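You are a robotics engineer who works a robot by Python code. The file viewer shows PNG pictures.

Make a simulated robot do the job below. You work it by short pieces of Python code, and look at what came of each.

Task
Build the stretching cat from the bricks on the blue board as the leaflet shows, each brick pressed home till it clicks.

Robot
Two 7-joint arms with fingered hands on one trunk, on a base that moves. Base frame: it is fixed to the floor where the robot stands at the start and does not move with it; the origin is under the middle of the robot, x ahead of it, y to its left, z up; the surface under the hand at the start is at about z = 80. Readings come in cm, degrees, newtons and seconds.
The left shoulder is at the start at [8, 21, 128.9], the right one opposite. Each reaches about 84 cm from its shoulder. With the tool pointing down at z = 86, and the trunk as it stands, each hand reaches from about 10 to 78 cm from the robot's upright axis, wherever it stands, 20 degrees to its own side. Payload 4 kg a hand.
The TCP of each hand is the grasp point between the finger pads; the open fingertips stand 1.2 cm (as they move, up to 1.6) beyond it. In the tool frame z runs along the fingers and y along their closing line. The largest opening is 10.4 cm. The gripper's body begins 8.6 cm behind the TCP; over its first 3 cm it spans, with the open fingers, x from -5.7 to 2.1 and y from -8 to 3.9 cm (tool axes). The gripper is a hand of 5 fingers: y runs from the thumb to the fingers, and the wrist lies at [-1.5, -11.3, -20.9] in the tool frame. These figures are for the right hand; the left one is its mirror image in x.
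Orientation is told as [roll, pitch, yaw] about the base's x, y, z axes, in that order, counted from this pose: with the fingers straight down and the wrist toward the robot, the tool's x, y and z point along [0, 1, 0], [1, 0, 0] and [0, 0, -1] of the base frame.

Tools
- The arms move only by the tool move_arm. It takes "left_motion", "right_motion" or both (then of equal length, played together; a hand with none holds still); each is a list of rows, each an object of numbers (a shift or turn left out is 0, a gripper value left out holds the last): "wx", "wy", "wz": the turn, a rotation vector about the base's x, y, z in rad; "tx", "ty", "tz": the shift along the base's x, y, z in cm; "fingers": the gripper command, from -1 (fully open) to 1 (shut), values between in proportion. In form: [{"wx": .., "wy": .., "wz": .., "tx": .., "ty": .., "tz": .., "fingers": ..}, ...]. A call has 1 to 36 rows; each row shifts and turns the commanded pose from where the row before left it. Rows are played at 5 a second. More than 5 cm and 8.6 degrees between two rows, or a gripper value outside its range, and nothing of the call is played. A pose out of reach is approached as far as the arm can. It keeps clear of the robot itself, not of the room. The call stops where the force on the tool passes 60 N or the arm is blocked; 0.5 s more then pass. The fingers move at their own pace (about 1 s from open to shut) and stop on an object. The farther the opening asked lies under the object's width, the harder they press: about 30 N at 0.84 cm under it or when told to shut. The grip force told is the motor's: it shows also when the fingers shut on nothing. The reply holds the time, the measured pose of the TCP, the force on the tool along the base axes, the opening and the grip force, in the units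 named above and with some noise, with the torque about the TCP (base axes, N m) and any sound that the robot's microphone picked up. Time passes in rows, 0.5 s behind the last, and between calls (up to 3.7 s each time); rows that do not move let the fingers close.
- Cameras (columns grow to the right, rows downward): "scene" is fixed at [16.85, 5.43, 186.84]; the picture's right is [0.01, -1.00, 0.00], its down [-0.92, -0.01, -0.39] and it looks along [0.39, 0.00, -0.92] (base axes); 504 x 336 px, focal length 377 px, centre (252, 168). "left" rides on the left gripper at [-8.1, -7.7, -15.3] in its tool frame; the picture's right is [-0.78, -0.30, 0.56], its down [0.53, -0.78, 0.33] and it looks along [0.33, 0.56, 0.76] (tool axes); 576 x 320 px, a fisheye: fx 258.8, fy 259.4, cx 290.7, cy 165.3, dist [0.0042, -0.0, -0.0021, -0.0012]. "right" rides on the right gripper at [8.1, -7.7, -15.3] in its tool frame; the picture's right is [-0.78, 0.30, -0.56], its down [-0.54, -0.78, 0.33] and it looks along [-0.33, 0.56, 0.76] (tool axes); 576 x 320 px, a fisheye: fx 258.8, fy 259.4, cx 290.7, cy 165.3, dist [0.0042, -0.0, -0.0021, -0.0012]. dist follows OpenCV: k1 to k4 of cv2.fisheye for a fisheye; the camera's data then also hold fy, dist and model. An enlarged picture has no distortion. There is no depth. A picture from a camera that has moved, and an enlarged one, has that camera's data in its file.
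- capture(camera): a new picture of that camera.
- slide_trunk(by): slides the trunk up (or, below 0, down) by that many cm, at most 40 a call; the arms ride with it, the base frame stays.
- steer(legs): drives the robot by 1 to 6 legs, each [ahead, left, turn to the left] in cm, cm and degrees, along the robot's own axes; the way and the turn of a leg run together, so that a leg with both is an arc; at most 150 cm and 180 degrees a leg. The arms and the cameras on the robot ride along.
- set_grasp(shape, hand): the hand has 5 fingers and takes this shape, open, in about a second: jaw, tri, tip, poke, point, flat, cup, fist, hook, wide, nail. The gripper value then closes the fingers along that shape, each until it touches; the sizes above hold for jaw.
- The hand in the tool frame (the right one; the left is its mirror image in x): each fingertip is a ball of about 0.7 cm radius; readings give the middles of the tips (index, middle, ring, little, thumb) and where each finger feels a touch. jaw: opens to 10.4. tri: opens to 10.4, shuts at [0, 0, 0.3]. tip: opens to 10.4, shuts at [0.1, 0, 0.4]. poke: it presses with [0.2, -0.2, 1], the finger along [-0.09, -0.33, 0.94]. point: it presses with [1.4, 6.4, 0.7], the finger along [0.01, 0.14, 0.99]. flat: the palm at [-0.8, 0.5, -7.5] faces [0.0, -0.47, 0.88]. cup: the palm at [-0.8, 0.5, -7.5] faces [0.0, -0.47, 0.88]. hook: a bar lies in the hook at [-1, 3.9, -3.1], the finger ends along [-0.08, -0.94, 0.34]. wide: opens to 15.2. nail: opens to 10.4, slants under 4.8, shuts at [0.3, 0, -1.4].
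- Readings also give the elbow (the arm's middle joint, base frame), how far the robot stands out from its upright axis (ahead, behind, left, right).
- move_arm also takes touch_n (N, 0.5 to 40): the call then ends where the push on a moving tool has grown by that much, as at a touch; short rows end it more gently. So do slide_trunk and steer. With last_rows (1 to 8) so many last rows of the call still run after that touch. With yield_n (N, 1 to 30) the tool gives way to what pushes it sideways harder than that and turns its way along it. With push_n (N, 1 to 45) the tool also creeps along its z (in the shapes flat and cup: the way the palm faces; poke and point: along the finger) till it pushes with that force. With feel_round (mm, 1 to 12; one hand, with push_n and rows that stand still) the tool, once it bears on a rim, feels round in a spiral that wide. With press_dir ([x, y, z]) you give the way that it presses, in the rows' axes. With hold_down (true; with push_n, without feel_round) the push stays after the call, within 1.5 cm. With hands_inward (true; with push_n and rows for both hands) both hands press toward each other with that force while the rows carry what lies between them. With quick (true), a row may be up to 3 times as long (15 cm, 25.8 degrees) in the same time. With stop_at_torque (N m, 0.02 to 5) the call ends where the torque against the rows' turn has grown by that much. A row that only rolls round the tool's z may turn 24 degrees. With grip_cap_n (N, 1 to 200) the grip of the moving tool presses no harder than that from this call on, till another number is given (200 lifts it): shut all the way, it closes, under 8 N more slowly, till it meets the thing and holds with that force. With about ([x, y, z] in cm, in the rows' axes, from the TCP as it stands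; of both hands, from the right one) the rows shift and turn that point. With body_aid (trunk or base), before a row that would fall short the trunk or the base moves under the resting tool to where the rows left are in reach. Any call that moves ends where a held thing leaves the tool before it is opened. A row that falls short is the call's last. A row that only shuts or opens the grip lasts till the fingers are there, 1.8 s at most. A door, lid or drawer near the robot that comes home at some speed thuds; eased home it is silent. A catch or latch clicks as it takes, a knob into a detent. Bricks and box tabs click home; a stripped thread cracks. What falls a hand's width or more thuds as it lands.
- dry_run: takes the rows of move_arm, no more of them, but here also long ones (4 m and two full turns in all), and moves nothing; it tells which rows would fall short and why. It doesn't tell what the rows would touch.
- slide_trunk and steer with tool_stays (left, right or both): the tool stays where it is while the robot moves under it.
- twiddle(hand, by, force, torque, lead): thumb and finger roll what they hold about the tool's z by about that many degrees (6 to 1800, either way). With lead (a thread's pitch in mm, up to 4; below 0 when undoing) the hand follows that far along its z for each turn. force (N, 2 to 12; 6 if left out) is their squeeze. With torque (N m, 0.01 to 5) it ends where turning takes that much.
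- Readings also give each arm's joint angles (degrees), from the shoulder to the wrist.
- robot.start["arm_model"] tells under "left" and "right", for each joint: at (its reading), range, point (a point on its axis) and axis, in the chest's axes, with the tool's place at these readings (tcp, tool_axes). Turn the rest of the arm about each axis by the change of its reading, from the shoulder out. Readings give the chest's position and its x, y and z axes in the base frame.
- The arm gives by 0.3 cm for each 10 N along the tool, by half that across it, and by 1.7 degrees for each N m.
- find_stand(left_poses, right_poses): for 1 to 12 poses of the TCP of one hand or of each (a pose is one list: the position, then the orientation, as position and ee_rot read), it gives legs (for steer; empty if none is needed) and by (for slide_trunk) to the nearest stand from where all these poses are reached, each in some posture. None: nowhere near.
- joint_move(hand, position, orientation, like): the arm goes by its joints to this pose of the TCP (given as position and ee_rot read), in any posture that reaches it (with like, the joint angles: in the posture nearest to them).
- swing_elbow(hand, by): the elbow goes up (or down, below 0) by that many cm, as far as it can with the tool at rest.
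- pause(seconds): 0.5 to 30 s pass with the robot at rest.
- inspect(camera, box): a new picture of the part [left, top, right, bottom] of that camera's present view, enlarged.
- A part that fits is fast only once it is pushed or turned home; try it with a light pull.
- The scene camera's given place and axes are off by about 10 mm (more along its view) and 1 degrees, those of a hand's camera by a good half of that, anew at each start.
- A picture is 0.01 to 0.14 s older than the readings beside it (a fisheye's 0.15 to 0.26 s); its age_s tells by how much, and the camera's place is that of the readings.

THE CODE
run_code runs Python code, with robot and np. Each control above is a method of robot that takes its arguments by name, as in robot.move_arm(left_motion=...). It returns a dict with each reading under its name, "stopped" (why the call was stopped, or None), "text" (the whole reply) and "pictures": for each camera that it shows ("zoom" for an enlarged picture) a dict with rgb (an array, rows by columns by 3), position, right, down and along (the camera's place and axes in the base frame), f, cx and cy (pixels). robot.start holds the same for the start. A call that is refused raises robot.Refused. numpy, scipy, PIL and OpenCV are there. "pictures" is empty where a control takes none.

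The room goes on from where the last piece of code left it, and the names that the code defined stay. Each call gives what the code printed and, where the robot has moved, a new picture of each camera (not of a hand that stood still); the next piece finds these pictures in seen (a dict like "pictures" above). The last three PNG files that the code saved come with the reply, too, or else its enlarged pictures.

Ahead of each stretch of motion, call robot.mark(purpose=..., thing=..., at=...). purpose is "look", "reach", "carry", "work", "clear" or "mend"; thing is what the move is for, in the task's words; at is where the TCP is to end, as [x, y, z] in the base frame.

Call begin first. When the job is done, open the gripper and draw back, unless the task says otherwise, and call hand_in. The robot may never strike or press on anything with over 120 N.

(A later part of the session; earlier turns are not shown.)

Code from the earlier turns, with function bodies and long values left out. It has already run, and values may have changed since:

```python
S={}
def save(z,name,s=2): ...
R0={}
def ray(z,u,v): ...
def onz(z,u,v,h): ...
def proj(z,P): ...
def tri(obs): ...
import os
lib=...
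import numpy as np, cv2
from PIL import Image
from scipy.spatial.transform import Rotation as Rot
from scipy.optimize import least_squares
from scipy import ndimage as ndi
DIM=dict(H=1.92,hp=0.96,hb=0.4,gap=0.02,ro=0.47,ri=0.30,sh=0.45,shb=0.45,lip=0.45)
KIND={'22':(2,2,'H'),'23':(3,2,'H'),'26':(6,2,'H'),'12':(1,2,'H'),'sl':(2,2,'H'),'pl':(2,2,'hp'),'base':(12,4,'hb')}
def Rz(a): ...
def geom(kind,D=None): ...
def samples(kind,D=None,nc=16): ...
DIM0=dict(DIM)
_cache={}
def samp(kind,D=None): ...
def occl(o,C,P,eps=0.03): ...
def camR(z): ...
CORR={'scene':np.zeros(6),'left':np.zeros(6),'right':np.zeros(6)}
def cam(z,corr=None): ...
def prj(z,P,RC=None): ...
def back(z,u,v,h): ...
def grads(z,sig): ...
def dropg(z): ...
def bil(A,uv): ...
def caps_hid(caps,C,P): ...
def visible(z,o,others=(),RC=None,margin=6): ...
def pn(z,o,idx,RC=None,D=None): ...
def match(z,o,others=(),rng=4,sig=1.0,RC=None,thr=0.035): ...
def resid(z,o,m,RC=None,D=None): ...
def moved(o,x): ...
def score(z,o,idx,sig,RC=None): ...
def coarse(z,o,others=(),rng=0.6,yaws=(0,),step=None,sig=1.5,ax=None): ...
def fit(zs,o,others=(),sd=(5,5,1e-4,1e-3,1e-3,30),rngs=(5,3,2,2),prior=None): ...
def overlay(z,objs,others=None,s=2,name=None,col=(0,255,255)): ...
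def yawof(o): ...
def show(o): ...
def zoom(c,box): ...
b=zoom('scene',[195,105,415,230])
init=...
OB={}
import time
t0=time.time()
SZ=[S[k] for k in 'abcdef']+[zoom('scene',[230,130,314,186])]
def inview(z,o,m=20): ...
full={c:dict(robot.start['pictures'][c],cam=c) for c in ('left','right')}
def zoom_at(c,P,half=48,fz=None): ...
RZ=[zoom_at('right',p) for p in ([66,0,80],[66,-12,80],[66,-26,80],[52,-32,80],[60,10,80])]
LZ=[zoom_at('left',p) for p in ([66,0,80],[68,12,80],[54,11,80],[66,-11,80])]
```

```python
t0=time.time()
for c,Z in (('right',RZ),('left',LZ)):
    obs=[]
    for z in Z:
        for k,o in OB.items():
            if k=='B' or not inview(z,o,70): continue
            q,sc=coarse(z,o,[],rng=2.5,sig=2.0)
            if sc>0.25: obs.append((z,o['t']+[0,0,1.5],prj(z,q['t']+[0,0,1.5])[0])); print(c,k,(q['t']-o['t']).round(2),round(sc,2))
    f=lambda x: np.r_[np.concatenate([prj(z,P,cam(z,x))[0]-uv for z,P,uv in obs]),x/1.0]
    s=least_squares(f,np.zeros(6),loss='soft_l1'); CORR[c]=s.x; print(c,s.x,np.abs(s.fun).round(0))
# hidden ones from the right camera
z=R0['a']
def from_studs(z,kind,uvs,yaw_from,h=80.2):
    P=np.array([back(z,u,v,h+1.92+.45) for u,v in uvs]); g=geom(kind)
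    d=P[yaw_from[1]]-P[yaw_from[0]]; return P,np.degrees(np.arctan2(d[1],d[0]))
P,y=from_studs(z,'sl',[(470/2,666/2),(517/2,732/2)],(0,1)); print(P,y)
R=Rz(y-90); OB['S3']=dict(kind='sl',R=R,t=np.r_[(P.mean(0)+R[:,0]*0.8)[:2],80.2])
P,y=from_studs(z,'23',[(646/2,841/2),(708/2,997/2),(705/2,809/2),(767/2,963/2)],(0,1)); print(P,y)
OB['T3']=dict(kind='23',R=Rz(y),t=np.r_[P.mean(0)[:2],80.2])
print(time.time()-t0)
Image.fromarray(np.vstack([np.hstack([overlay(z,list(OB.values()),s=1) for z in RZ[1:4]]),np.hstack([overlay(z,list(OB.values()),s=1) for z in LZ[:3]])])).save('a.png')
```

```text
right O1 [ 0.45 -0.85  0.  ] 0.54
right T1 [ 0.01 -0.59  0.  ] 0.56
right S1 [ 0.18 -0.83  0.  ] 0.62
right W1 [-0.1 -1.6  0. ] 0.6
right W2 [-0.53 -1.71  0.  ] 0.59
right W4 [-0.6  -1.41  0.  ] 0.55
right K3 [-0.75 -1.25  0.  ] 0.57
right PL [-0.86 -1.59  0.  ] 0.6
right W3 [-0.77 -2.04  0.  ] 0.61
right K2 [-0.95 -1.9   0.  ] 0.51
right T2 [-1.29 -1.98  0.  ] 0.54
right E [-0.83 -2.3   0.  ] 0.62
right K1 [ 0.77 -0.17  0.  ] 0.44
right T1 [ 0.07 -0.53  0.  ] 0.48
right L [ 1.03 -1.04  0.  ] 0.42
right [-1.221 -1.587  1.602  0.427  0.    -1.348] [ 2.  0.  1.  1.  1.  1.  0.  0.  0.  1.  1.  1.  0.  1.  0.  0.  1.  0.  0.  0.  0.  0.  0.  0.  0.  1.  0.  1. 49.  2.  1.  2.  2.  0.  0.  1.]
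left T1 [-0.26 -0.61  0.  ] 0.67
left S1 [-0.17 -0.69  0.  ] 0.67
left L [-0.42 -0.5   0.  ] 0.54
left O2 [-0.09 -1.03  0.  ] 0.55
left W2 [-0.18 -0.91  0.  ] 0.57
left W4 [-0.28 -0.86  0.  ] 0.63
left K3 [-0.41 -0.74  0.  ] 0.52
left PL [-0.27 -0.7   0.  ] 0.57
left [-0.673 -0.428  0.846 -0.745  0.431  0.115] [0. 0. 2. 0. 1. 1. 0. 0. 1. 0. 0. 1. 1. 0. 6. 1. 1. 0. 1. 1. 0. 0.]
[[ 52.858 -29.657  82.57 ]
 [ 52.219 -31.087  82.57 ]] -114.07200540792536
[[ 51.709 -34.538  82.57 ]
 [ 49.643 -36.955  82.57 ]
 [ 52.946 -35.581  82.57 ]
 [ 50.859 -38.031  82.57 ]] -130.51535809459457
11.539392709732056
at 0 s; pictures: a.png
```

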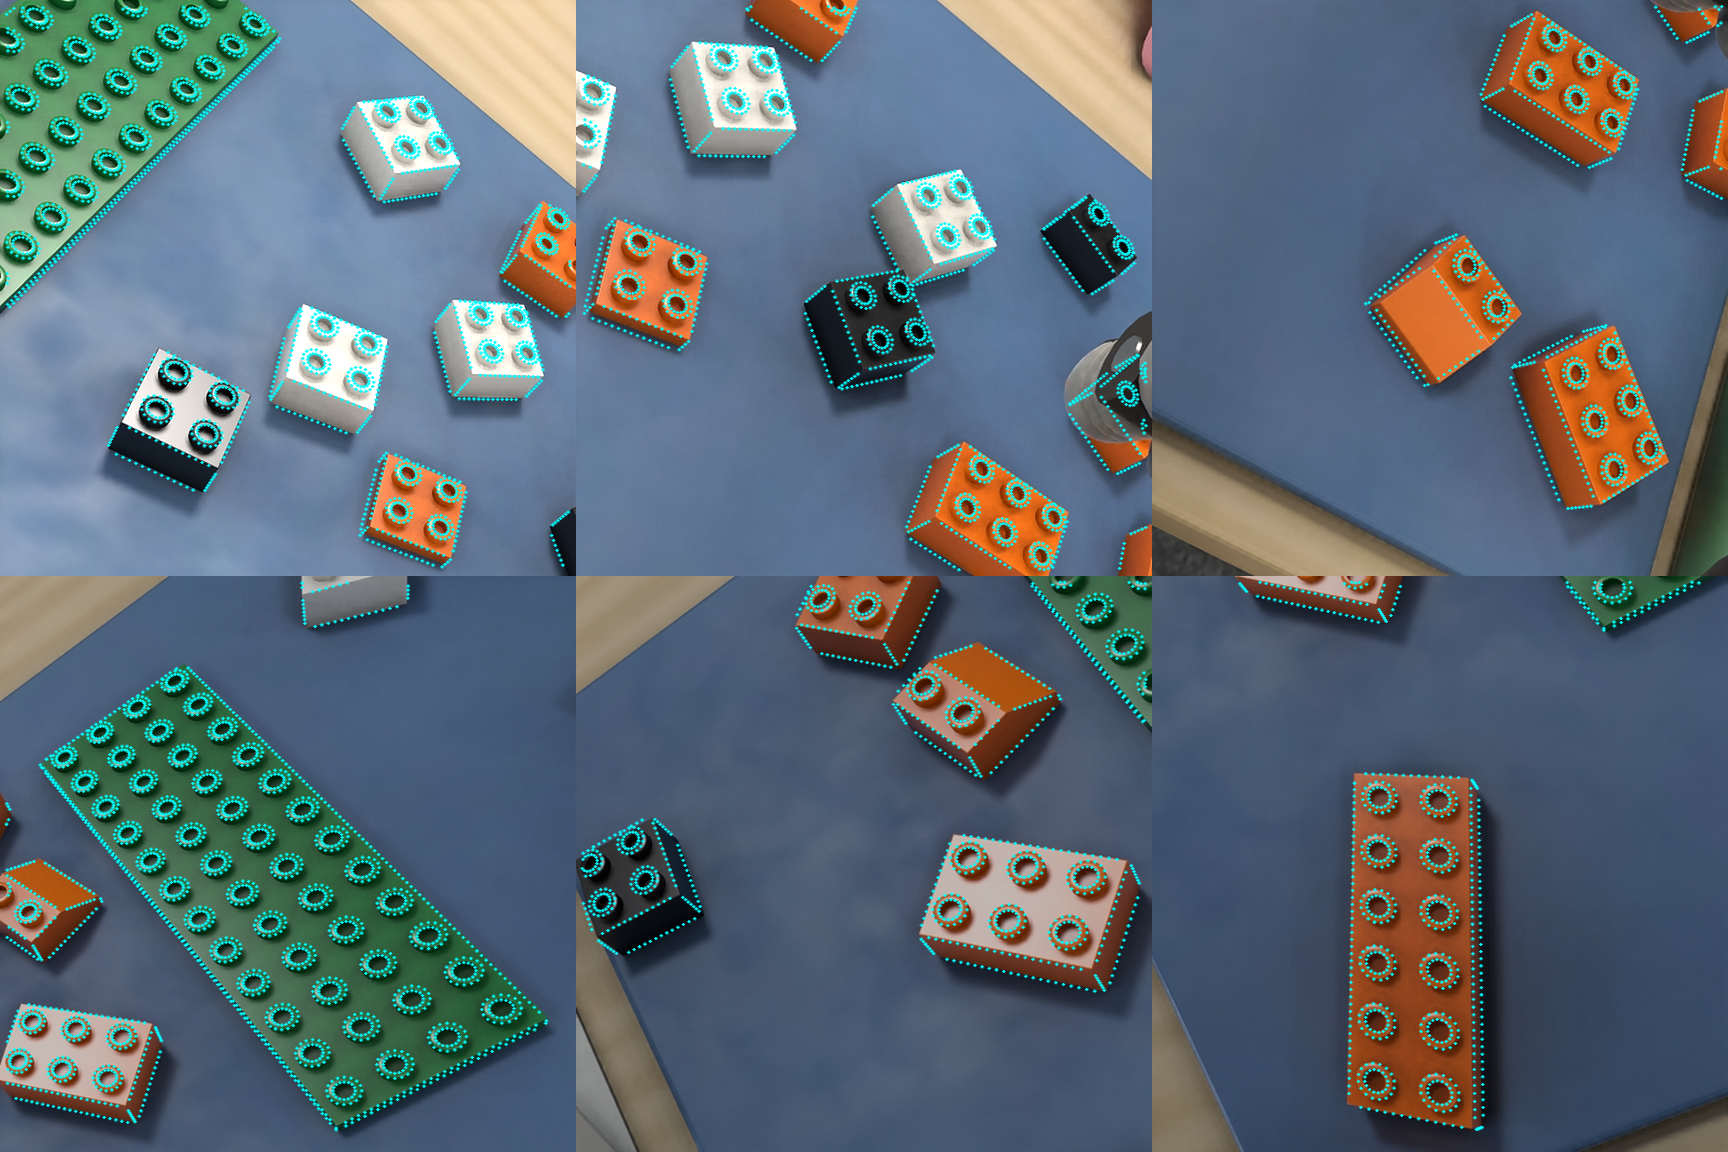

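```python
lib2=r'''
def cam(z,corr=None,sc=None):
    c=CORR[z['cam']] if corr is None else corr
    s=SHOT.get(z.get('shot')) if sc is None else sc
    if s is not None: c=c+s
    if 'R0' not in z: z['R0']=camR(z)
    R=z['R0']; return R@Rot.from_rotvec(np.radians(c[3:])).as_matrix(), np.array(z['position'],float)+R@c[:3]
def bundle(views,dims=(),rng=2,zsd=1.0,zmean=80.0,shot_sd=(.03,.03,.03,.08,.08,.08),iters=4,camsd=None,verbose=True):
    """views: list of (z,[names]); free objects lie on the board"""
    global ZB
    names=sorted({k for z,ks in views for k in ks});cams=['scene','left','right']
    shots=sorted({z['shot'] for z,_ in views if z.get('shot') is not None})
    M=[]
    for z,ks in views:
        for k in ks:
            m=match(z,OB[k],[OB[j] for j in z.get('present',ks)],rng)
            if m and len(m['idx'])>0.45*m['nvis'] and len(m['idx'])>25:
                if k=='B': m['w']=m['w']*np.where(m['ty']>=2,0.5,1)
                M.append((z,k,m))
    x=np.r_[np.concatenate([CORR[c] for c in cams]),ZB,[DIM[d] for d in dims],np.concatenate([[*OB[k]['t'][:2],yawof(OB[k])] for k in names]),np.concatenate([SHOT.get(s,np.zeros(6)) for s in shots]+[np.zeros(0)])]
    i_d=19;i_o=19+len(dims);i_s=i_o+3*len(names)
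    def blk(x,z,k,m):
        ci=cams.index(z['cam'])*6;j=i_o+3*names.index(k);D=dict(DIM,**dict(zip(dims,x[i_d:i_o])))
        sc=x[i_s+6*shots.index(z['shot']):][:6] if z.get('shot') is not None else np.zeros(6)
        return resid(z,dict(kind=OB[k]['kind'],t=np.r_[x[j:j+2],x[18]],R=Rz(x[j+2])),m,cam(z,x[ci:ci+6],sc),D)
    sd=np.full(len(x),1e3);mu=x.copy();sd[:18]=camsd or [.8,.8,1.2,.8,.8,.8]+[.4,.4,.5,.45,.45,.45]*2;mu[:18]=0;sd[18]=zsd;mu[18]=zmean
    sd[i_s:]=np.tile(shot_sd,len(shots));mu[i_s:]=0
    for it in range(iters):
        A=np.diag(1/sd**2);b=-(x-mu)/sd**2;rs=[]
        for z,k,m in M:
            ci=cams.index(z['cam'])*6;j=i_o+3*names.index(k);cols=list(range(ci,ci+6))+list(range(18,i_o))+[j,j+1,j+2]
            if z.get('shot') is not None: cols+=list(range(i_s+6*shots.index(z['shot']),i_s+6*shots.index(z['shot'])+6))
            r=blk(x,z,k,m);J=np.empty((len(r),len(cols)))
            for n,c in enumerate(cols):
                y=x.copy();y[c]+=1e-3;J[:,n]=(blk(y,z,k,m)-r)/1e-3
            w=1/(1+(r/0.6)**2)/1.5**2;A[np.ix_(cols,cols)]+=J.T@(J*w[:,None]);b[cols]-=J.T@(w*r);rs.append(r/m['w'])
        x=x+np.linalg.solve(A,b)
    se=np.sqrt(np.diag(np.linalg.inv(A)))
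    for i,c in enumerate(cams):CORR[c]=x[6*i:6*i+6]
    ZB=x[18]
    for i,d in enumerate(dims):DIM[d]=float(x[i_d+i])
    for i,k in enumerate(names):OB[k]=dict(OB[k],t=np.r_[x[i_o+3*i:i_o+3*i+2],ZB],R=Rz(x[i_o+3*i+2]))
    for i,s in enumerate(shots):SHOT[s]=x[i_s+6*i:i_s+6*i+6]
    if verbose:
        print('mad',np.median(np.abs(np.concatenate(rs))).round(3),'blocks',len(M),'ZB',round(ZB,3),'+-',se[18].round(3))
        for i,c in enumerate(cams):print(c,CORR[c],se[6*i:6*i+6])
        if dims:print({d:round(DIM[d],3) for d in DIM})
        for s in shots:print('shot',s,SHOT[s])
'''
SHOT={};ZB=80.2
open('lib2.py','w').write(lib2);exec(lib2)
DIM['ridge']=0.;DIM0['ridge']=0.;DIM['hp']=0.64;DIM['lip']=0.6
for z in RZ:z['shot']='r0'
for z in LZ:z['shot']='l0'
for k in ('S3','T3','L','K1','T1'):
    zs=[z for z in RZ+LZ if inview(z,OB[k],20)]; OB[k],info=fit(zs,OB[k],[],rngs=(5,3,2));print(k,info)
V=[(z,[k for k in OB if inview(z,OB[k],-20 if k!='B' else -200)]) for z in SZ+RZ+LZ]
t0=time.time()
for rg in (4,2.5,2):
    bundle(V,dims=('H','hp','hb','gap','ro','ri','sh','shb','lip','ridge'),rng=rg,iters=3,zsd=.7)
print(time.time()-t0)
for k in OB:print(k,show(OB[k]))
overlay(RZ[3],list(OB.values()),s=2,name='a.png');overlay(LZ[1],list(OB.values()),s=2,name='b.png');overlay(RZ[1],list(OB.values()),s=2,name='c.png');
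```

```text
S3 {'inl': 0.7, 'n': 145, 'mad': 0.56}
T3 {'inl': 0.83, 'n': 297, 'mad': 0.44}
L {'inl': 0.72, 'n': 1015, 'mad': 0.57}
K1 {'inl': 0.59, 'n': 363, 'mad': 0.58}
T1 {'inl': 0.74, 'n': 1112, 'mad': 0.44}
mad 0.364 blocks 84 ZB 80.893 +- 0.286
scene [ 0.237  0.677 -0.91   0.001  0.481  0.492] [0.305 0.288 0.306 0.063 0.124 0.268]
left [ 0.381 -0.17  -0.659 -0.039  0.172  0.453] [0.27  0.277 0.305 0.178 0.128 0.23 ]
right [-0.607 -0.472  0.622 -0.046  0.38  -0.868] [0.272 0.273 0.308 0.179 0.125 0.228]
{'H': 1.884, 'hp': 0.545, 'hb': 0.534, 'gap': 0.056, 'ro': 0.456, 'ri': 0.297, 'sh': 0.417, 'shb': 0.391, 'lip': 0.658, 'ridge': -0.017}
shot l0 [ 0.002 -0.001 -0.002 -0.001  0.005  0.014]
shot r0 [-0.003 -0.003  0.002 -0.001  0.012 -0.027]
mad 0.259 blocks 83 ZB 80.837 +- 0.286
scene [ 0.233  0.628 -1.018 -0.018  0.472  0.492] [0.305 0.287 0.306 0.061 0.123 0.268]
left [ 0.378 -0.165 -0.663 -0.03   0.138  0.455] [0.27  0.277 0.305 0.178 0.127 0.23 ]
right [-0.604 -0.468  0.621 -0.047  0.382 -0.863] [0.272 0.273 0.308 0.179 0.124 0.228]
{'H': 1.89, 'hp': 0.498, 'hb': 0.618, 'gap': 0.056, 'ro': 0.459, 'ri': 0.293, 'sh': 0.419, 'shb': 0.412, 'lip': 0.67, 'ridge': -0.018}
shot l0 [ 0.002 -0.001 -0.002 -0.001  0.004  0.014]
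shot r0 [-0.003 -0.003  0.002 -0.001  0.012 -0.027]
mad 0.236 blocks 83 ZB 80.829 +- 0.286
scene [ 0.215  0.612 -1.028 -0.026  0.48   0.488] [0.305 0.287 0.306 0.061 0.124 0.268]
left [ 0.38  -0.164 -0.665 -0.029  0.133  0.454] [0.27  0.277 0.305 0.178 0.127 0.23 ]
right [-0.602 -0.465  0.622 -0.046  0.382 -0.862] [0.272 0.273 0.308 0.179 0.124 0.228]
{'H': 1.891, 'hp': 0.505, 'hb': 0.624, 'gap': 0.056, 'ro': 0.46, 'ri': 0.291, 'sh': 0.42, 'shb': 0.424, 'lip': 0.671, 'ridge': -0.02}
shot l0 [ 0.002 -0.001 -0.002 -0.001  0.004  0.014]
shot r0 [-0.003 -0.003  0.002 -0.001  0.012 -0.027]
13.106329679489136
W1 22 t=[ 73.774 -10.582  80.829] rpy=[  0.     0.   -32.87]
O2 22 t=[ 74.205 -17.923  80.829] rpy=[0.   0.   5.56]
W2 22 t=[ 68.059 -17.64   80.829] rpy=[ 0.    0.   41.26]
W3 22 t=[ 69.02  -26.078  80.829] rpy=[  0.     0.   -37.19]
W4 22 t=[ 62.758 -13.259  80.829] rpy=[ 0.    0.   17.97]
K2 22 t=[ 63.551 -25.539  80.829] rpy=[  0.     0.   -42.38]
K3 22 t=[ 57.551 -10.428  80.829] rpy=[0.   0.   9.85]
O1 22 t=[74.48   6.051 80.829] rpy=[ 0.    0.   36.41]
O3 22 t=[ 67.47  -36.249  80.829] rpy=[  0.     0.   -24.51]
K1 22 t=[70.366 17.142 80.829] rpy=[ 0.    0.   -7.51]
T1 23 t=[62.321  7.484 80.829] rpy=[ 0.    0.   42.62]
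T2 23 t=[ 59.756 -32.381  80.829] rpy=[ 0.    0.   91.25]
L 26 t=[50.238 11.619 80.829] rpy=[  0.     0.   -31.93]
S1 sl t=[69.078  5.249 80.829] rpy=[  0.     0.   -74.62]
S2 sl t=[ 62.018 -40.149  80.829] rpy=[  0.    0.  -83.9]
PL pl t=[ 60.235 -18.437  80.829] rpy=[ 0.    0.   15.24]
E 12 t=[ 73.197 -32.186  80.829] rpy=[  0.     0.   -21.29]
B base t=[65.377 -1.188 80.829] rpy=[ 0.    0.   -1.06]
S3 sl t=[ 50.471 -31.374  80.829] rpy=[  0.     0.   155.93]
T3 23 t=[ 49.871 -37.604  80.829] rpy=[   0.      0.   -131.17]
at 0 s; pictures: a.png, b.png, c.png
```

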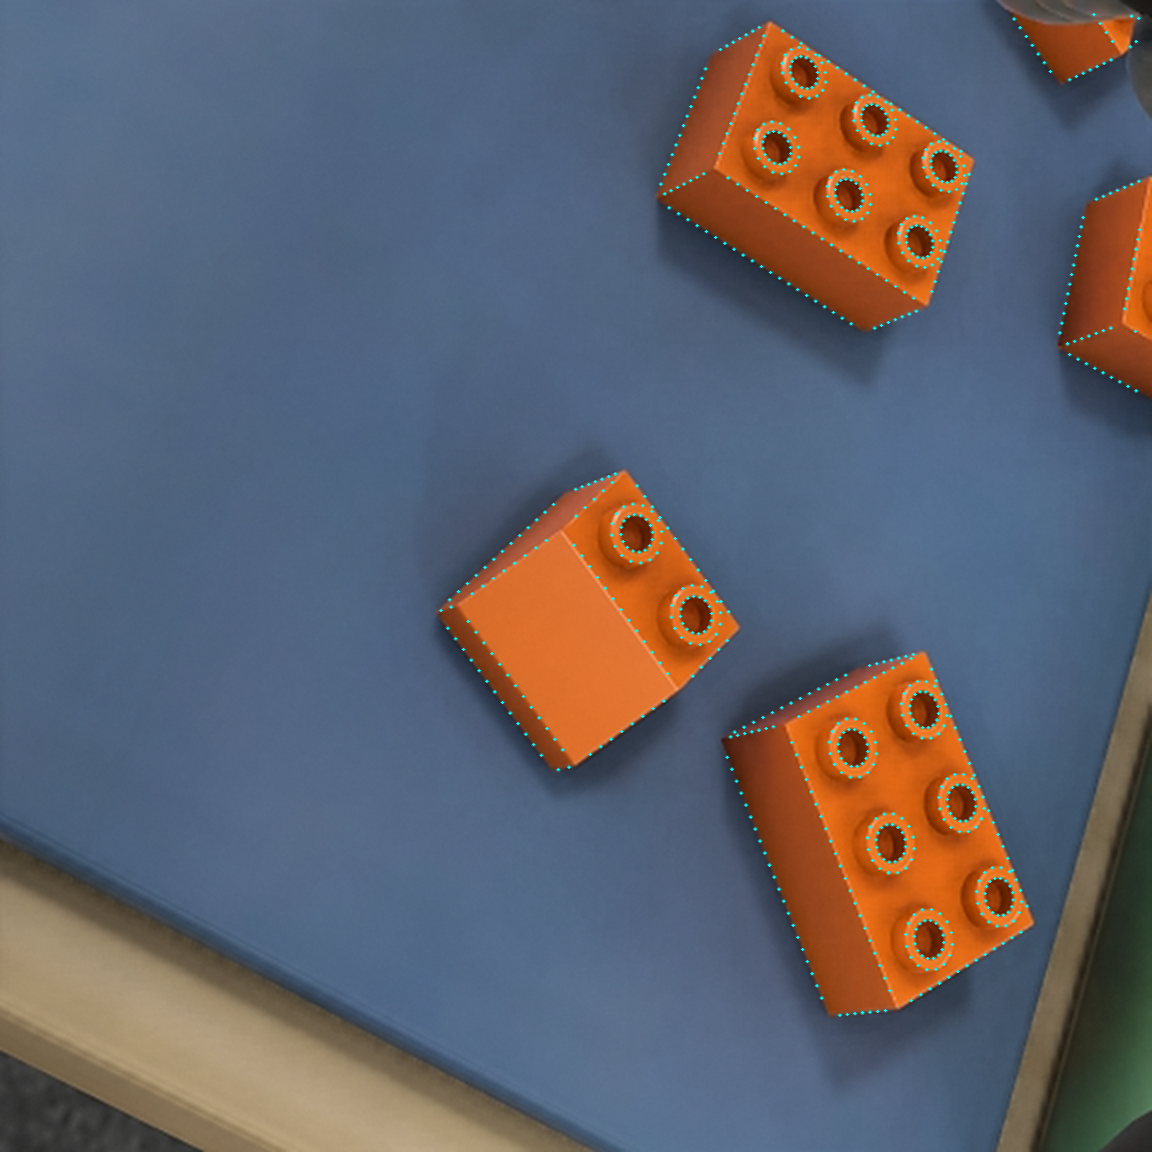

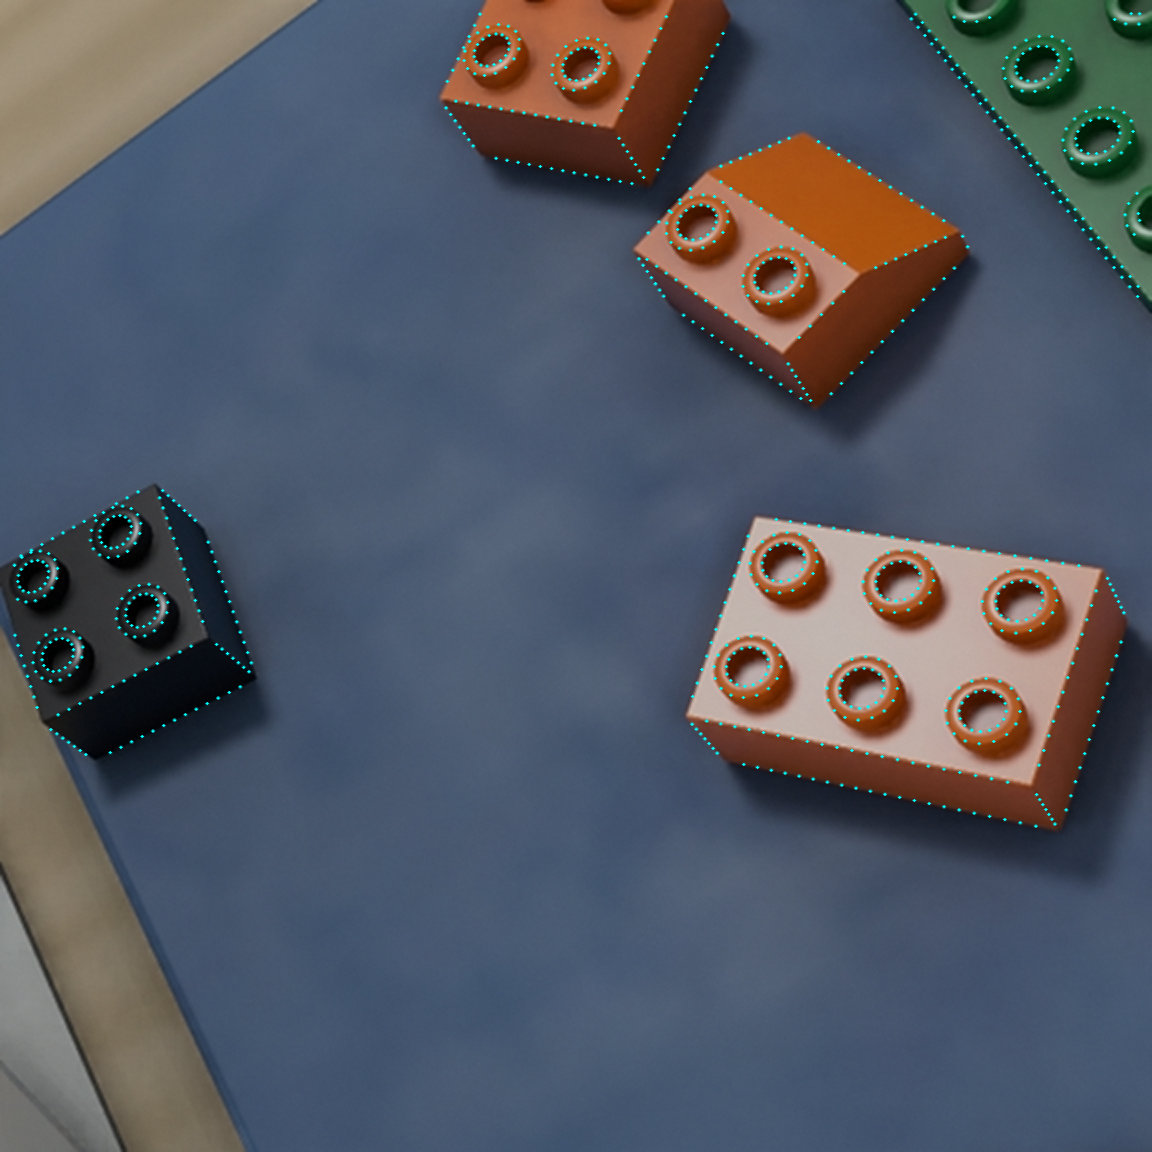

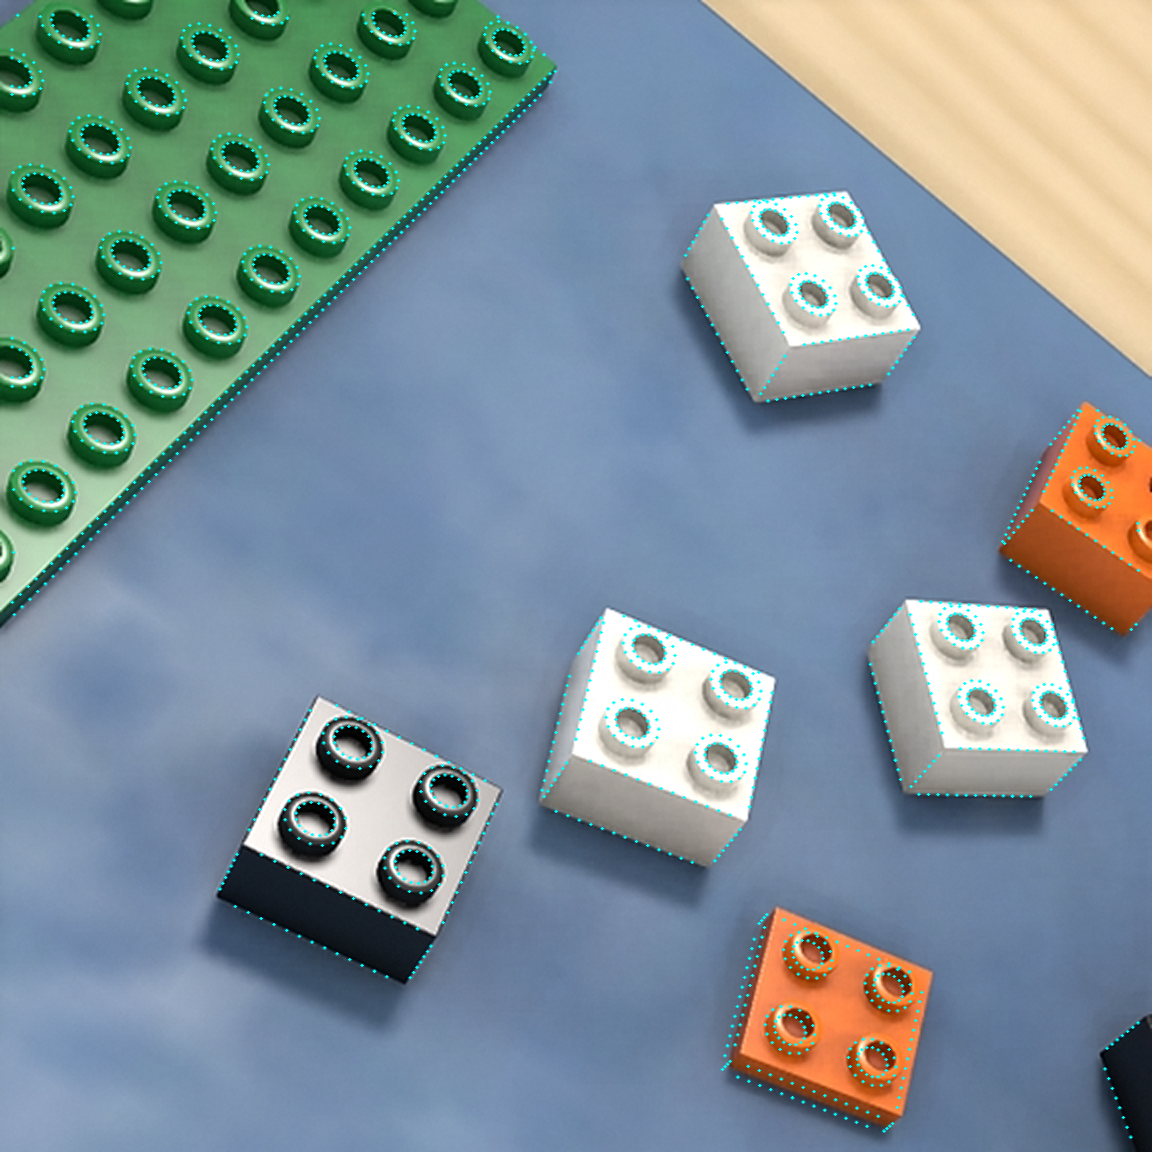

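```python
DIM.update(hp=0.62,hb=0.62,shb=0.42,sh=0.42,ridge=-0.02)
OB['PL'],_=coarse(S['d'],OB['PL'],[],rng=.5)
OB['PL'],info=fit([z for z in SZ+RZ if inview(z,OB['PL'])],OB['PL'],[],rngs=(4,2,2));print(info)
bundle(V,rng=2,iters=2,zsd=.7)
def Rtool(yaw): return Rz(yaw)@np.array([[0,1,0],[1,0,0],[0,0,-1.]]).T
def dist_box(o,p):
    nx,ny,_=KIND[o['kind']];q=np.abs((np.r_[p[:2],0]-np.r_[o['t'][:2],0])@o['R'])[:2]-[nx*.8,ny*.8]
    return np.linalg.norm(np.maximum(q,0))
order=[('W4','right'),('W1','right'),('O2','right'),('O1','left'),('T1','left'),('T2','right'),('L','left'),('K3','right'),('W2','right'),('K2','right'),('S2','right'),('S1','left'),('O3','right'),('T3','right'),('K1','left'),('PL','right'),('S3','right'),('W3','right'),('E','right')]
left=set(OB)
for k,h in order:
    left.discard(k);o=OB[k];s=1 if h=='right' else -1
    for d in ((0,90,180,270) if o['kind'] in('22','pl') else (90,270)):
        y=(yawof(o)+d+180)%360-180
        if not -30<y*s<150: continue
        R=Rtool(y);out=[]
        for nm,pts in (('thumb',[(0,-3.1),(0,-4.2)]),('fing',[(0.85*s,3.1),(-0.85*s,3.1),(0,3.8)])):
            out.append((nm,[min((round(float(dist_box(OB[j],o['t']+R@[a,b,0])),1),j) for j in left) for a,b in pts]))
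        print(k,h,round(y,1),out)
RP=[[74,-10.6,82.3,0,0,57],[74.2,-18,82.3,0,0,95],[73.4,-1.3,94.5,0,0,90],[73.4,-1.3,100,0,0,90],[57.4,-1,92.5,0,0,90],[57.4,-1,98,0,0,90],[70.2,-1.3,83,0,0,90],[50.4,-31.4,82.3,0,0,66],[49.9,-37.6,82.3,0,0,-41],[62,-40,82.3,0,0,6],[73.2,-32.2,82.3,0,0,69],[59.8,-32.4,82.3,0,0,1]]
LP=[[74.5,6,82.3,0,0,-53],[62.3,7.5,82.3,0,0,-47],[50.2,11.6,82.3,0,0,-122],[69,5.2,82.3,0,0,15],[70.4,17.1,82.3,0,0,-7],[73.4,-1.3,97,0,0,-90],[70.2,-1.3,85,0,0,-90],[61,-1.3,96,0,0,-90]]
r=robot.find_stand(right_poses=RP,left_poses=LP);print(r)
r=robot.find_stand(right_poses=RP);print(r)
r=robot.find_stand(left_poses=LP);print(r)
```

```text
{'inl': 0.89, 'n': 609, 'mad': 0.2}
mad 0.23 blocks 84 ZB 80.828 +- 0.285
scene [ 0.207  0.593 -1.025 -0.04   0.486  0.487] [0.305 0.285 0.304 0.056 0.123 0.268]
left [ 0.381 -0.158 -0.662 -0.029  0.142  0.453] [0.27  0.276 0.305 0.178 0.126 0.23 ]
right [-0.596 -0.463  0.621 -0.053  0.374 -0.868] [0.272 0.273 0.308 0.178 0.124 0.228]
shot l0 [ 0.002 -0.001 -0.002 -0.001  0.004  0.014]
shot r0 [-0.003 -0.003  0.002 -0.002  0.012 -0.027]
W4 right 18.0 [('thumb', [(2.5, 'K3'), (2.6, 'PL')]), ('fing', [(4.8, 'W2'), (3.2, 'W2'), (3.8, 'W2')])]
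W4 right 108.0 [('thumb', [(2.2, 'PL'), (1.8, 'W2')]), ('fing', [(1.8, 'K3'), (3.4, 'K3'), (2.5, 'K3')])]
W1 right 57.1 [('thumb', [(3.3, 'O2'), (2.6, 'O2')]), ('fing', [(3.0, 'B'), (4.1, 'B'), (3.0, 'B')])]
W1 right 147.1 [('thumb', [(4.0, 'O2'), (3.7, 'O2')]), ('fing', [(5.1, 'B'), (3.7, 'B'), (4.0, 'B')])]
O2 right 5.6 [('thumb', [(0.9, 'W2'), (0.2, 'W2')]), ('fing', [(7.0, 'W2'), (7.1, 'W2'), (7.7, 'W2')])]
O2 right 95.6 [('thumb', [(5.3, 'W2'), (5.0, 'W3')]), ('fing', [(4.0, 'W2'), (5.4, 'W2'), (5.0, 'W2')])]
O1 left -143.6 [('thumb', [(6.4, 'B'), (7.3, 'B')]), ('fing', [(0.6, 'S1'), (1.6, 'B'), (0.5, 'S1')])]
O1 left -53.6 [('thumb', [(2.8, 'S1'), (2.8, 'S1')]), ('fing', [(1.4, 'B'), (3.0, 'B'), (2.1, 'B')])]
T1 left -47.4 [('thumb', [(5.1, 'L'), (4.3, 'L')]), ('fing', [(2.6, 'B'), (2.1, 'S1'), (2.6, 'S1')])]
T2 right 1.3 [('thumb', [(4.5, 'S3'), (3.5, 'S3')]), ('fing', [(3.8, 'K2'), (3.9, 'O3'), (3.6, 'O3')])]
L left -121.9 [('thumb', [(12.7, 'B'), (13.4, 'B')]), ('fing', [(10.8, 'B'), (9.1, 'B'), (9.8, 'B')])]
K3 right 9.9 [('thumb', [(6.9, 'B'), (7.3, 'B')]), ('fing', [(4.8, 'B'), (5.8, 'PL'), (5.5, 'B')])]
K3 right 99.9 [('thumb', [(3.8, 'PL'), (2.7, 'PL')]), ('fing', [(3.3, 'B'), (3.0, 'B'), (2.5, 'B')])]
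W2 right 41.3 [('thumb', [(3.4, 'PL'), (2.7, 'PL')]), ('fing', [(8.5, 'PL'), (7.9, 'W3'), (9.0, 'W3')])]
W2 right 131.3 [('thumb', [(4.1, 'W3'), (3.7, 'W3')]), ('fing', [(3.9, 'PL'), (5.5, 'PL'), (4.4, 'PL')])]
K2 right 47.6 [('thumb', [(5.5, 'W3'), (6.5, 'W3')]), ('fing', [(3.6, 'W3'), (2.0, 'W3'), (2.7, 'W3')])]
K2 right 137.6 [('thumb', [(1.6, 'W3'), (1.7, 'W3')]), ('fing', [(3.9, 'PL'), (3.0, 'PL'), (2.8, 'PL')])]
S2 right 6.1 [('thumb', [(7.3, 'O3'), (6.4, 'T3')]), ('fing', [(1.9, 'O3'), (3.4, 'O3'), (2.3, 'O3')])]
S1 left 15.4 [('thumb', [(2.4, 'B'), (2.1, 'B')]), ('fing', [(3.4, 'B'), (5.0, 'B'), (4.4, 'B')])]
O3 right -24.5 [('thumb', [(7.4, 'E'), (8.3, 'E')]), ('fing', [(3.6, 'E'), (5.3, 'E'), (4.5, 'E')])]
O3 right 65.5 [('thumb', [(8.0, 'E'), (9.1, 'E')]), ('fing', [(3.9, 'E'), (2.4, 'E'), (2.9, 'E')])]
T3 right 138.8 [('thumb', [(6.2, 'S3'), (7.1, 'S3')]), ('fing', [(4.2, 'S3'), (2.6, 'S3'), (3.2, 'S3')])]
K1 left -7.5 [('thumb', [(15.6, 'B'), (15.7, 'B')]), ('fing', [(14.0, 'B'), (15.7, 'B'), (14.8, 'B')])]
K1 left -97.5 [('thumb', [(18.3, 'B'), (19.4, 'B')]), ('fing', [(12.2, 'B'), (12.0, 'B'), (11.4, 'B')])]
PL right 15.1 [('thumb', [(11.8, 'W3'), (11.5, 'S3')]), ('fing', [(8.9, 'W3'), (7.4, 'W3'), (7.9, 'W3')])]
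PL right 105.1 [('thumb', [(7.4, 'W3'), (6.6, 'W3')]), ('fing', [(11.5, 'B'), (11.0, 'B'), (10.6, 'B')])]
S3 right 65.9 [('thumb', [(19.2, 'W3'), (20.1, 'W3')]), ('fing', [(15.9, 'W3'), (14.5, 'W3'), (14.8, 'W3')])]
W3 right 52.8 [('thumb', [(6.2, 'E'), (6.5, 'E')]), ('fing', [(7.8, 'E'), (6.4, 'E'), (7.6, 'E')])]
W3 right 142.8 [('thumb', [(2.9, 'E'), (1.9, 'E')]), ('fing', [(8.9, 'E'), (9.1, 'E'), (9.7, 'E')])]
E right 68.7 [('thumb', [(30.6, 'B'), (31.6, 'B')]), ('fing', [(24.4, 'B'), (25.0, 'B'), (24.1, 'B')])]
{'stopped': None, 'text': 'legs: [[30.0, 0.0, 0.0]]\nby: 0.0', 'legs': [[30.0, 0.0, 0.0]], 'by': 0.0, 'pictures': {}}
{'stopped': None, 'text': 'legs: [[30.0, 0.0, 0.0]]\nby: 0.0', 'legs': [[30.0, 0.0, 0.0]], 'by': 0.0, 'pictures': {}}
{'stopped': None, 'text': 'legs: [[22.5, -7.5, 0.0]]\nby: 0.0', 'legs': [[22.5, -7.5, 0.0]], 'by': 0.0, 'pictures': {}}
at 0 s; pictures: scene
```

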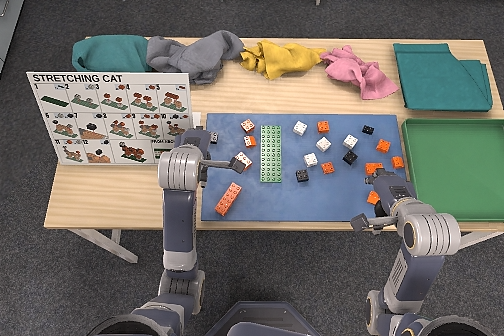

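```python
a=zoom('left',[400,150,576,320]); b=zoom('right',[0,150,180,320]); c=zoom('scene',[150,200,354,336])
for z in (a,b,c): print({k:v for k,v in z.items() if k in('f','cx','cy')})
save(a,'a.png',2);save(b,'b.png',2);save(c,'c.png',2)
fs=dict(robot.start['pictures']['scene'],cam='scene');full['scene']=fs
for nm,u,v,h in (('table near edge',252,227,80),('table near L',44,226,80),('board near',252,220,80.8),('leaflet TR',188,73,100),('leaflet BR',194,164,80),('tray NL',412,220,83),('tray FL',402,120,83)):
    print(nm,back(fs,u,v,h))
```

```text
{'f': 255.9, 'cx': 27.0, 'cy': 27.0}
{'f': 134.3, 'cx': 287.8, 'cy': 287.8}
{'f': 931.3, 'cx': 252.0, 'cy': -79.1}
table near edge [42.311  4.705 80.   ]
table near L [42.582 64.983 80.   ]
board near [44.181  4.707 80.8  ]
leaflet TR [ 81.433  22.758 100.   ]
leaflet BR [62.195 22.692 80.   ]
tray NL [ 43.621 -40.847  83.   ]
tray FL [ 76.225 -43.03   83.   ]
at 0 s; pictures: a.png, b.png, c.png
```

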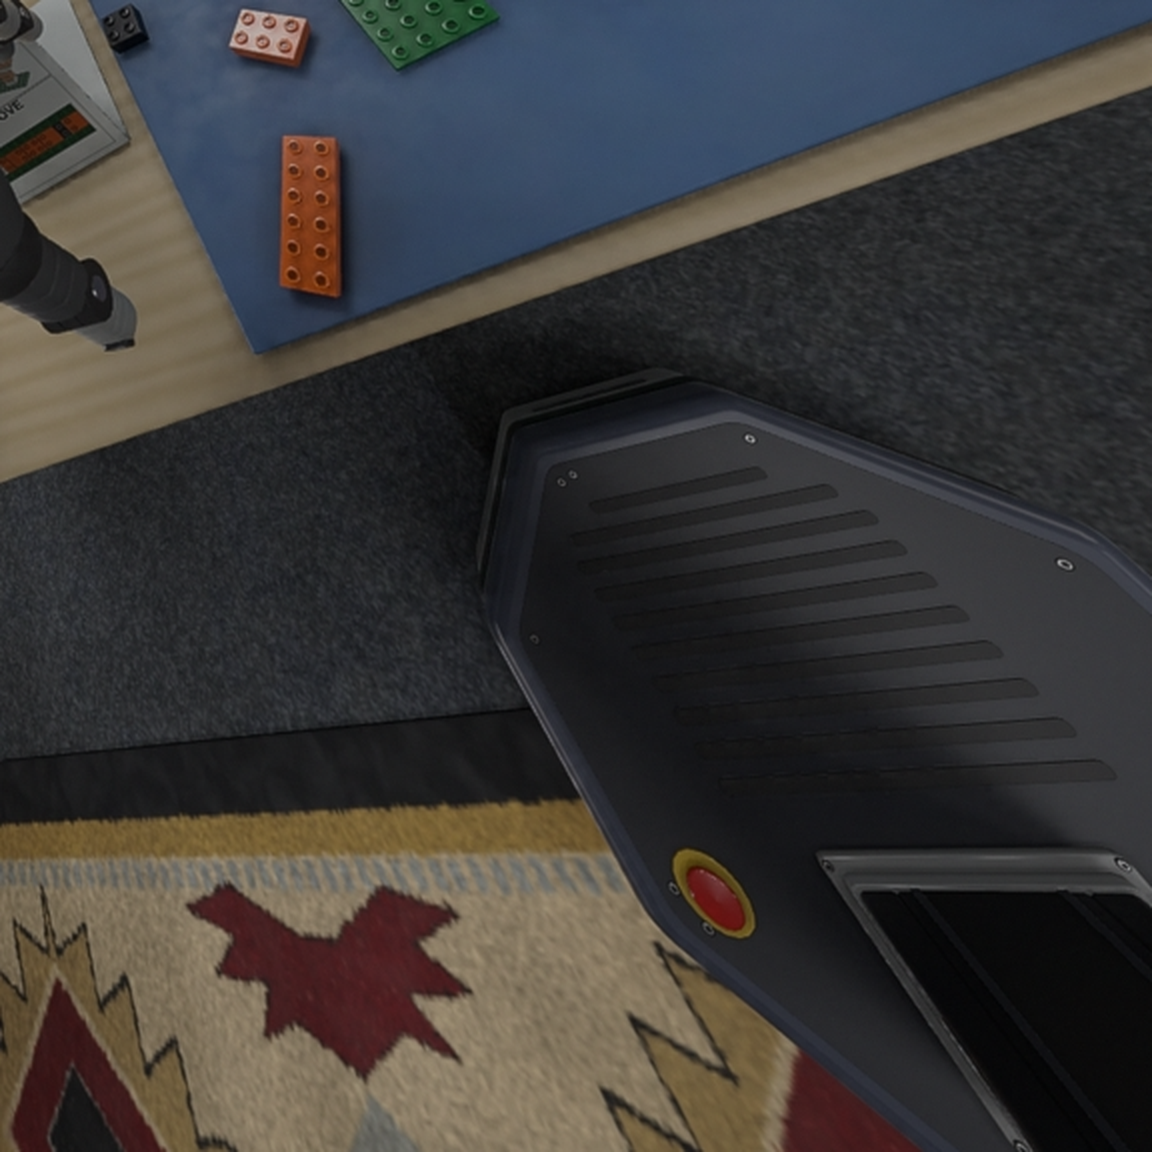

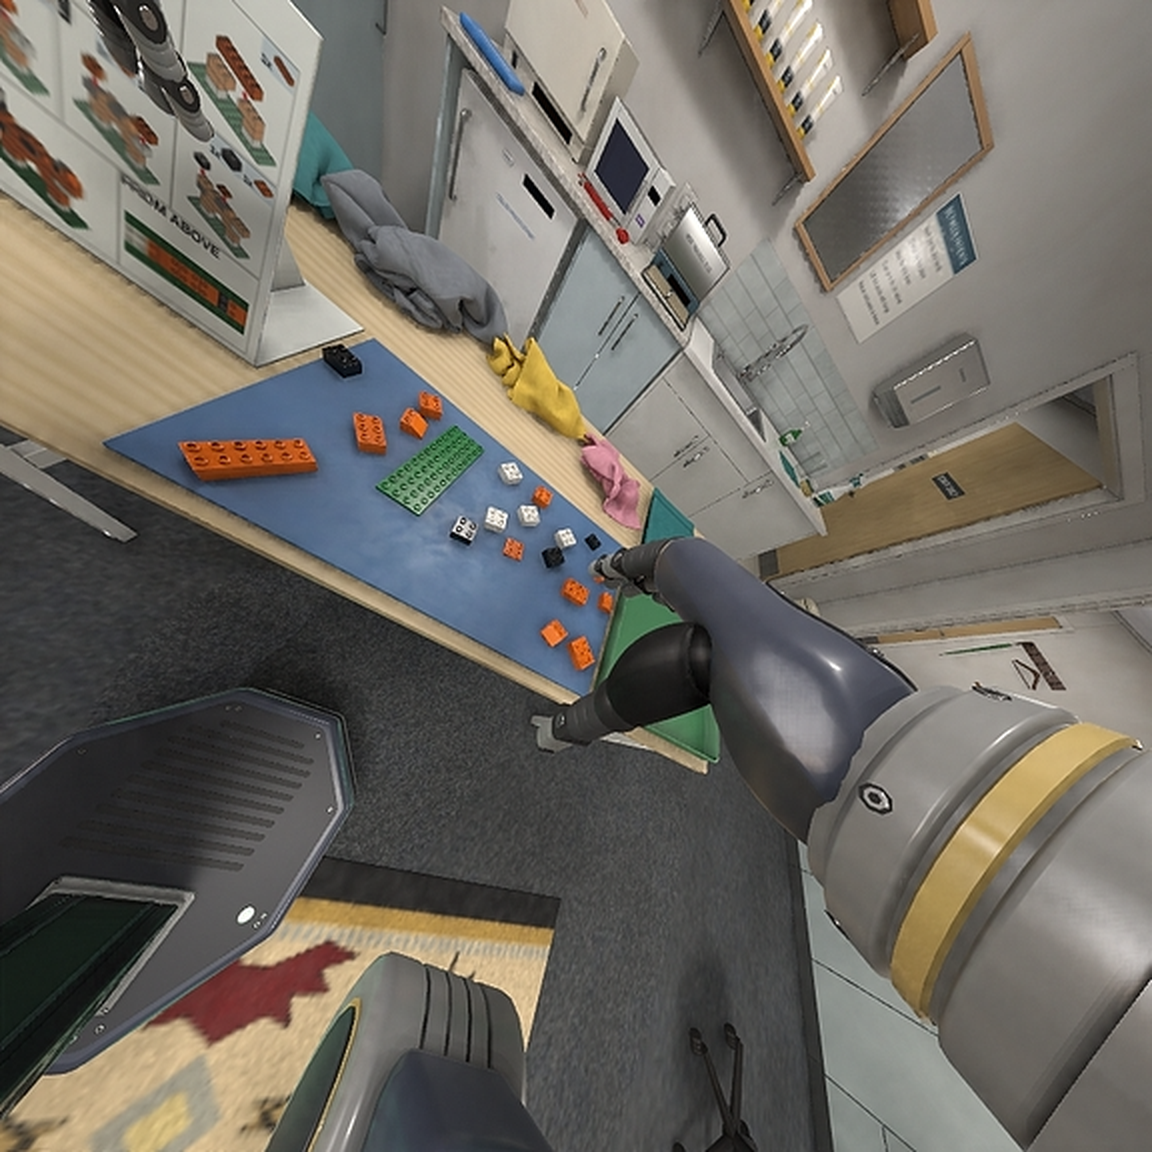

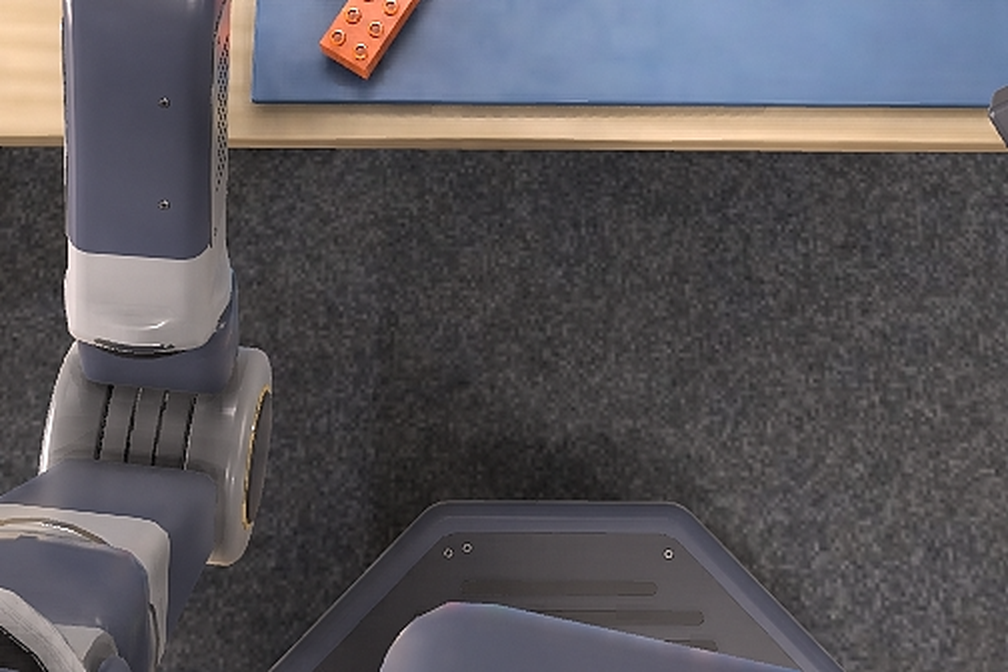

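```python
def tri(obs):
    A=np.zeros((3,3));bb=np.zeros(3)
    for z,u,v in obs:
        R,C=cam(z);d=R@np.array([(u-z['cx'])/z['f'],(v-z['cy'])/z['f'],1.]);d/=np.linalg.norm(d);M=np.eye(3)-np.outer(d,d);A+=M;bb+=M@C
    return np.linalg.solve(A,bb)
print('leaflet top right',tri([(fs,188.3,73.2),(b,323/2,38/2)]),'bottom',back(b,257/2,362/2,80),'foot far',back(b,363/2,330/2,80))
R00=np.array([[0,1,0],[1,0,0],[0,0,-1.]]).T
def Rof(rpy): return Rot.from_euler('xyz',rpy,degrees=True).as_matrix()@R00
ST=robot.start
def row(p0,R0_,p1,R1,f=None):
    w=Rot.from_matrix(R1@R0_.T).as_rotvec();d=np.array(p1)-p0
    r=dict(tx=float(d[0]),ty=float(d[1]),tz=float(d[2]),wx=float(w[0]),wy=float(w[1]),wz=float(w[2]))
    if f is not None:r['fingers']=float(f)
    return r
def dry(hand,poses,shift=(0,0,0),st=None):
    st=st or ST;p=np.array(st[hand+'_position']);R=Rof(st[hand+'_ee_rot']);rows=[]
    for q in poses:
        p1=np.array(q[:3])-shift;R1=Rof(q[3:]);rows.append(row(p,R,p1,R1));p,R=p1,R1
    return robot.dry_run(**{hand+'_motion':rows})['text']
RP=[[62.8,-13.3,82.3,0,0,18],[70.2,-1.3,83,0,0,89],[74.2,-18,82.3,0,0,95],[73.4,-1.3,98,0,0,89],[57.4,-1,97,0,0,89],[50.4,-31.4,82.3,0,0,66],[49.9,-37.6,82.3,0,0,-41],[62,-40,82.3,0,0,6],[73.2,-32.2,82.3,0,0,69],[70.4,17.1,82.3,0,0,82.5]]
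LP=[[74.5,6,82.3,0,0,-53],[70.2,-1.3,85,0,0,-91],[62.3,7.5,82.3,0,0,-47],[50.2,11.6,82.3,0,0,-122],[65.4,-1.3,92,0,0,-91],[69,5.2,82.3,0,0,15],[62,-1.3,95,0,0,-91]]
for sh in ((20,-5,0),(22,-5,5),(24,-5,9)):
    print(sh);print(dry('right',RP,sh));print(dry('left',LP,sh))
```

```text
leaflet top right [ 76.565  21.363 106.46 ] bottom [62.553 22.183 80.   ] foot far [80.531 21.557 80.   ]
(20, -5, 0)
every row is in reach
right fingertips at the last pose, as now bent (base frame): [[50.5, 28.0, 82.0], [52.2, 27.9, 81.9], [53.9, 27.6, 82.3], [55.3, 27.2, 84.2], [49.5, 16.3, 82.0]]
every row is in reach
left fingertips at the last pose, as now bent (base frame): [[41.1, -2.1, 94.7], [42.8, -2.2, 94.6], [44.5, -2.4, 95.0], [46.0, -2.1, 96.9], [41.9, 9.6, 94.8]]
(22, -5, 5)
every row is in reach
right fingertips at the last pose, as now bent (base frame): [[48.5, 28.0, 77.0], [50.2, 27.9, 76.9], [51.9, 27.6, 77.3], [53.3, 27.2, 79.2], [47.5, 16.3, 77.0]]
every row is in reach
left fingertips at the last pose, as now bent (base frame): [[39.1, -2.1, 89.7], [40.8, -2.2, 89.6], [42.5, -2.4, 90.0], [44.0, -2.1, 91.9], [39.9, 9.6, 89.8]]
(24, -5, 9)
right hand would fall short: row 10 (row 10: joint 4 at its end (1 is at the shoulder); short by 1.6 cm and 0.0 degrees; the last pose is in reach with the trunk moved by -10.0 cm; with body_aid the robot looks for a place from which the rows are in reach)
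right fingertips at the last pose, as now bent (base frame): [[46.5, 28.0, 73.0], [48.2, 27.9, 72.9], [49.9, 27.6, 73.3], [51.3, 27.2, 75.2], [45.5, 16.3, 73.0]]
every row is in reach
left fingertips at the last pose, as now bent (base frame): [[37.1, -2.1, 85.7], [38.8, -2.2, 85.6], [40.5, -2.4, 86.0], [42.0, -2.1, 87.9], [37.9, 9.6, 85.8]]
at 0 s; pictures: scene
```

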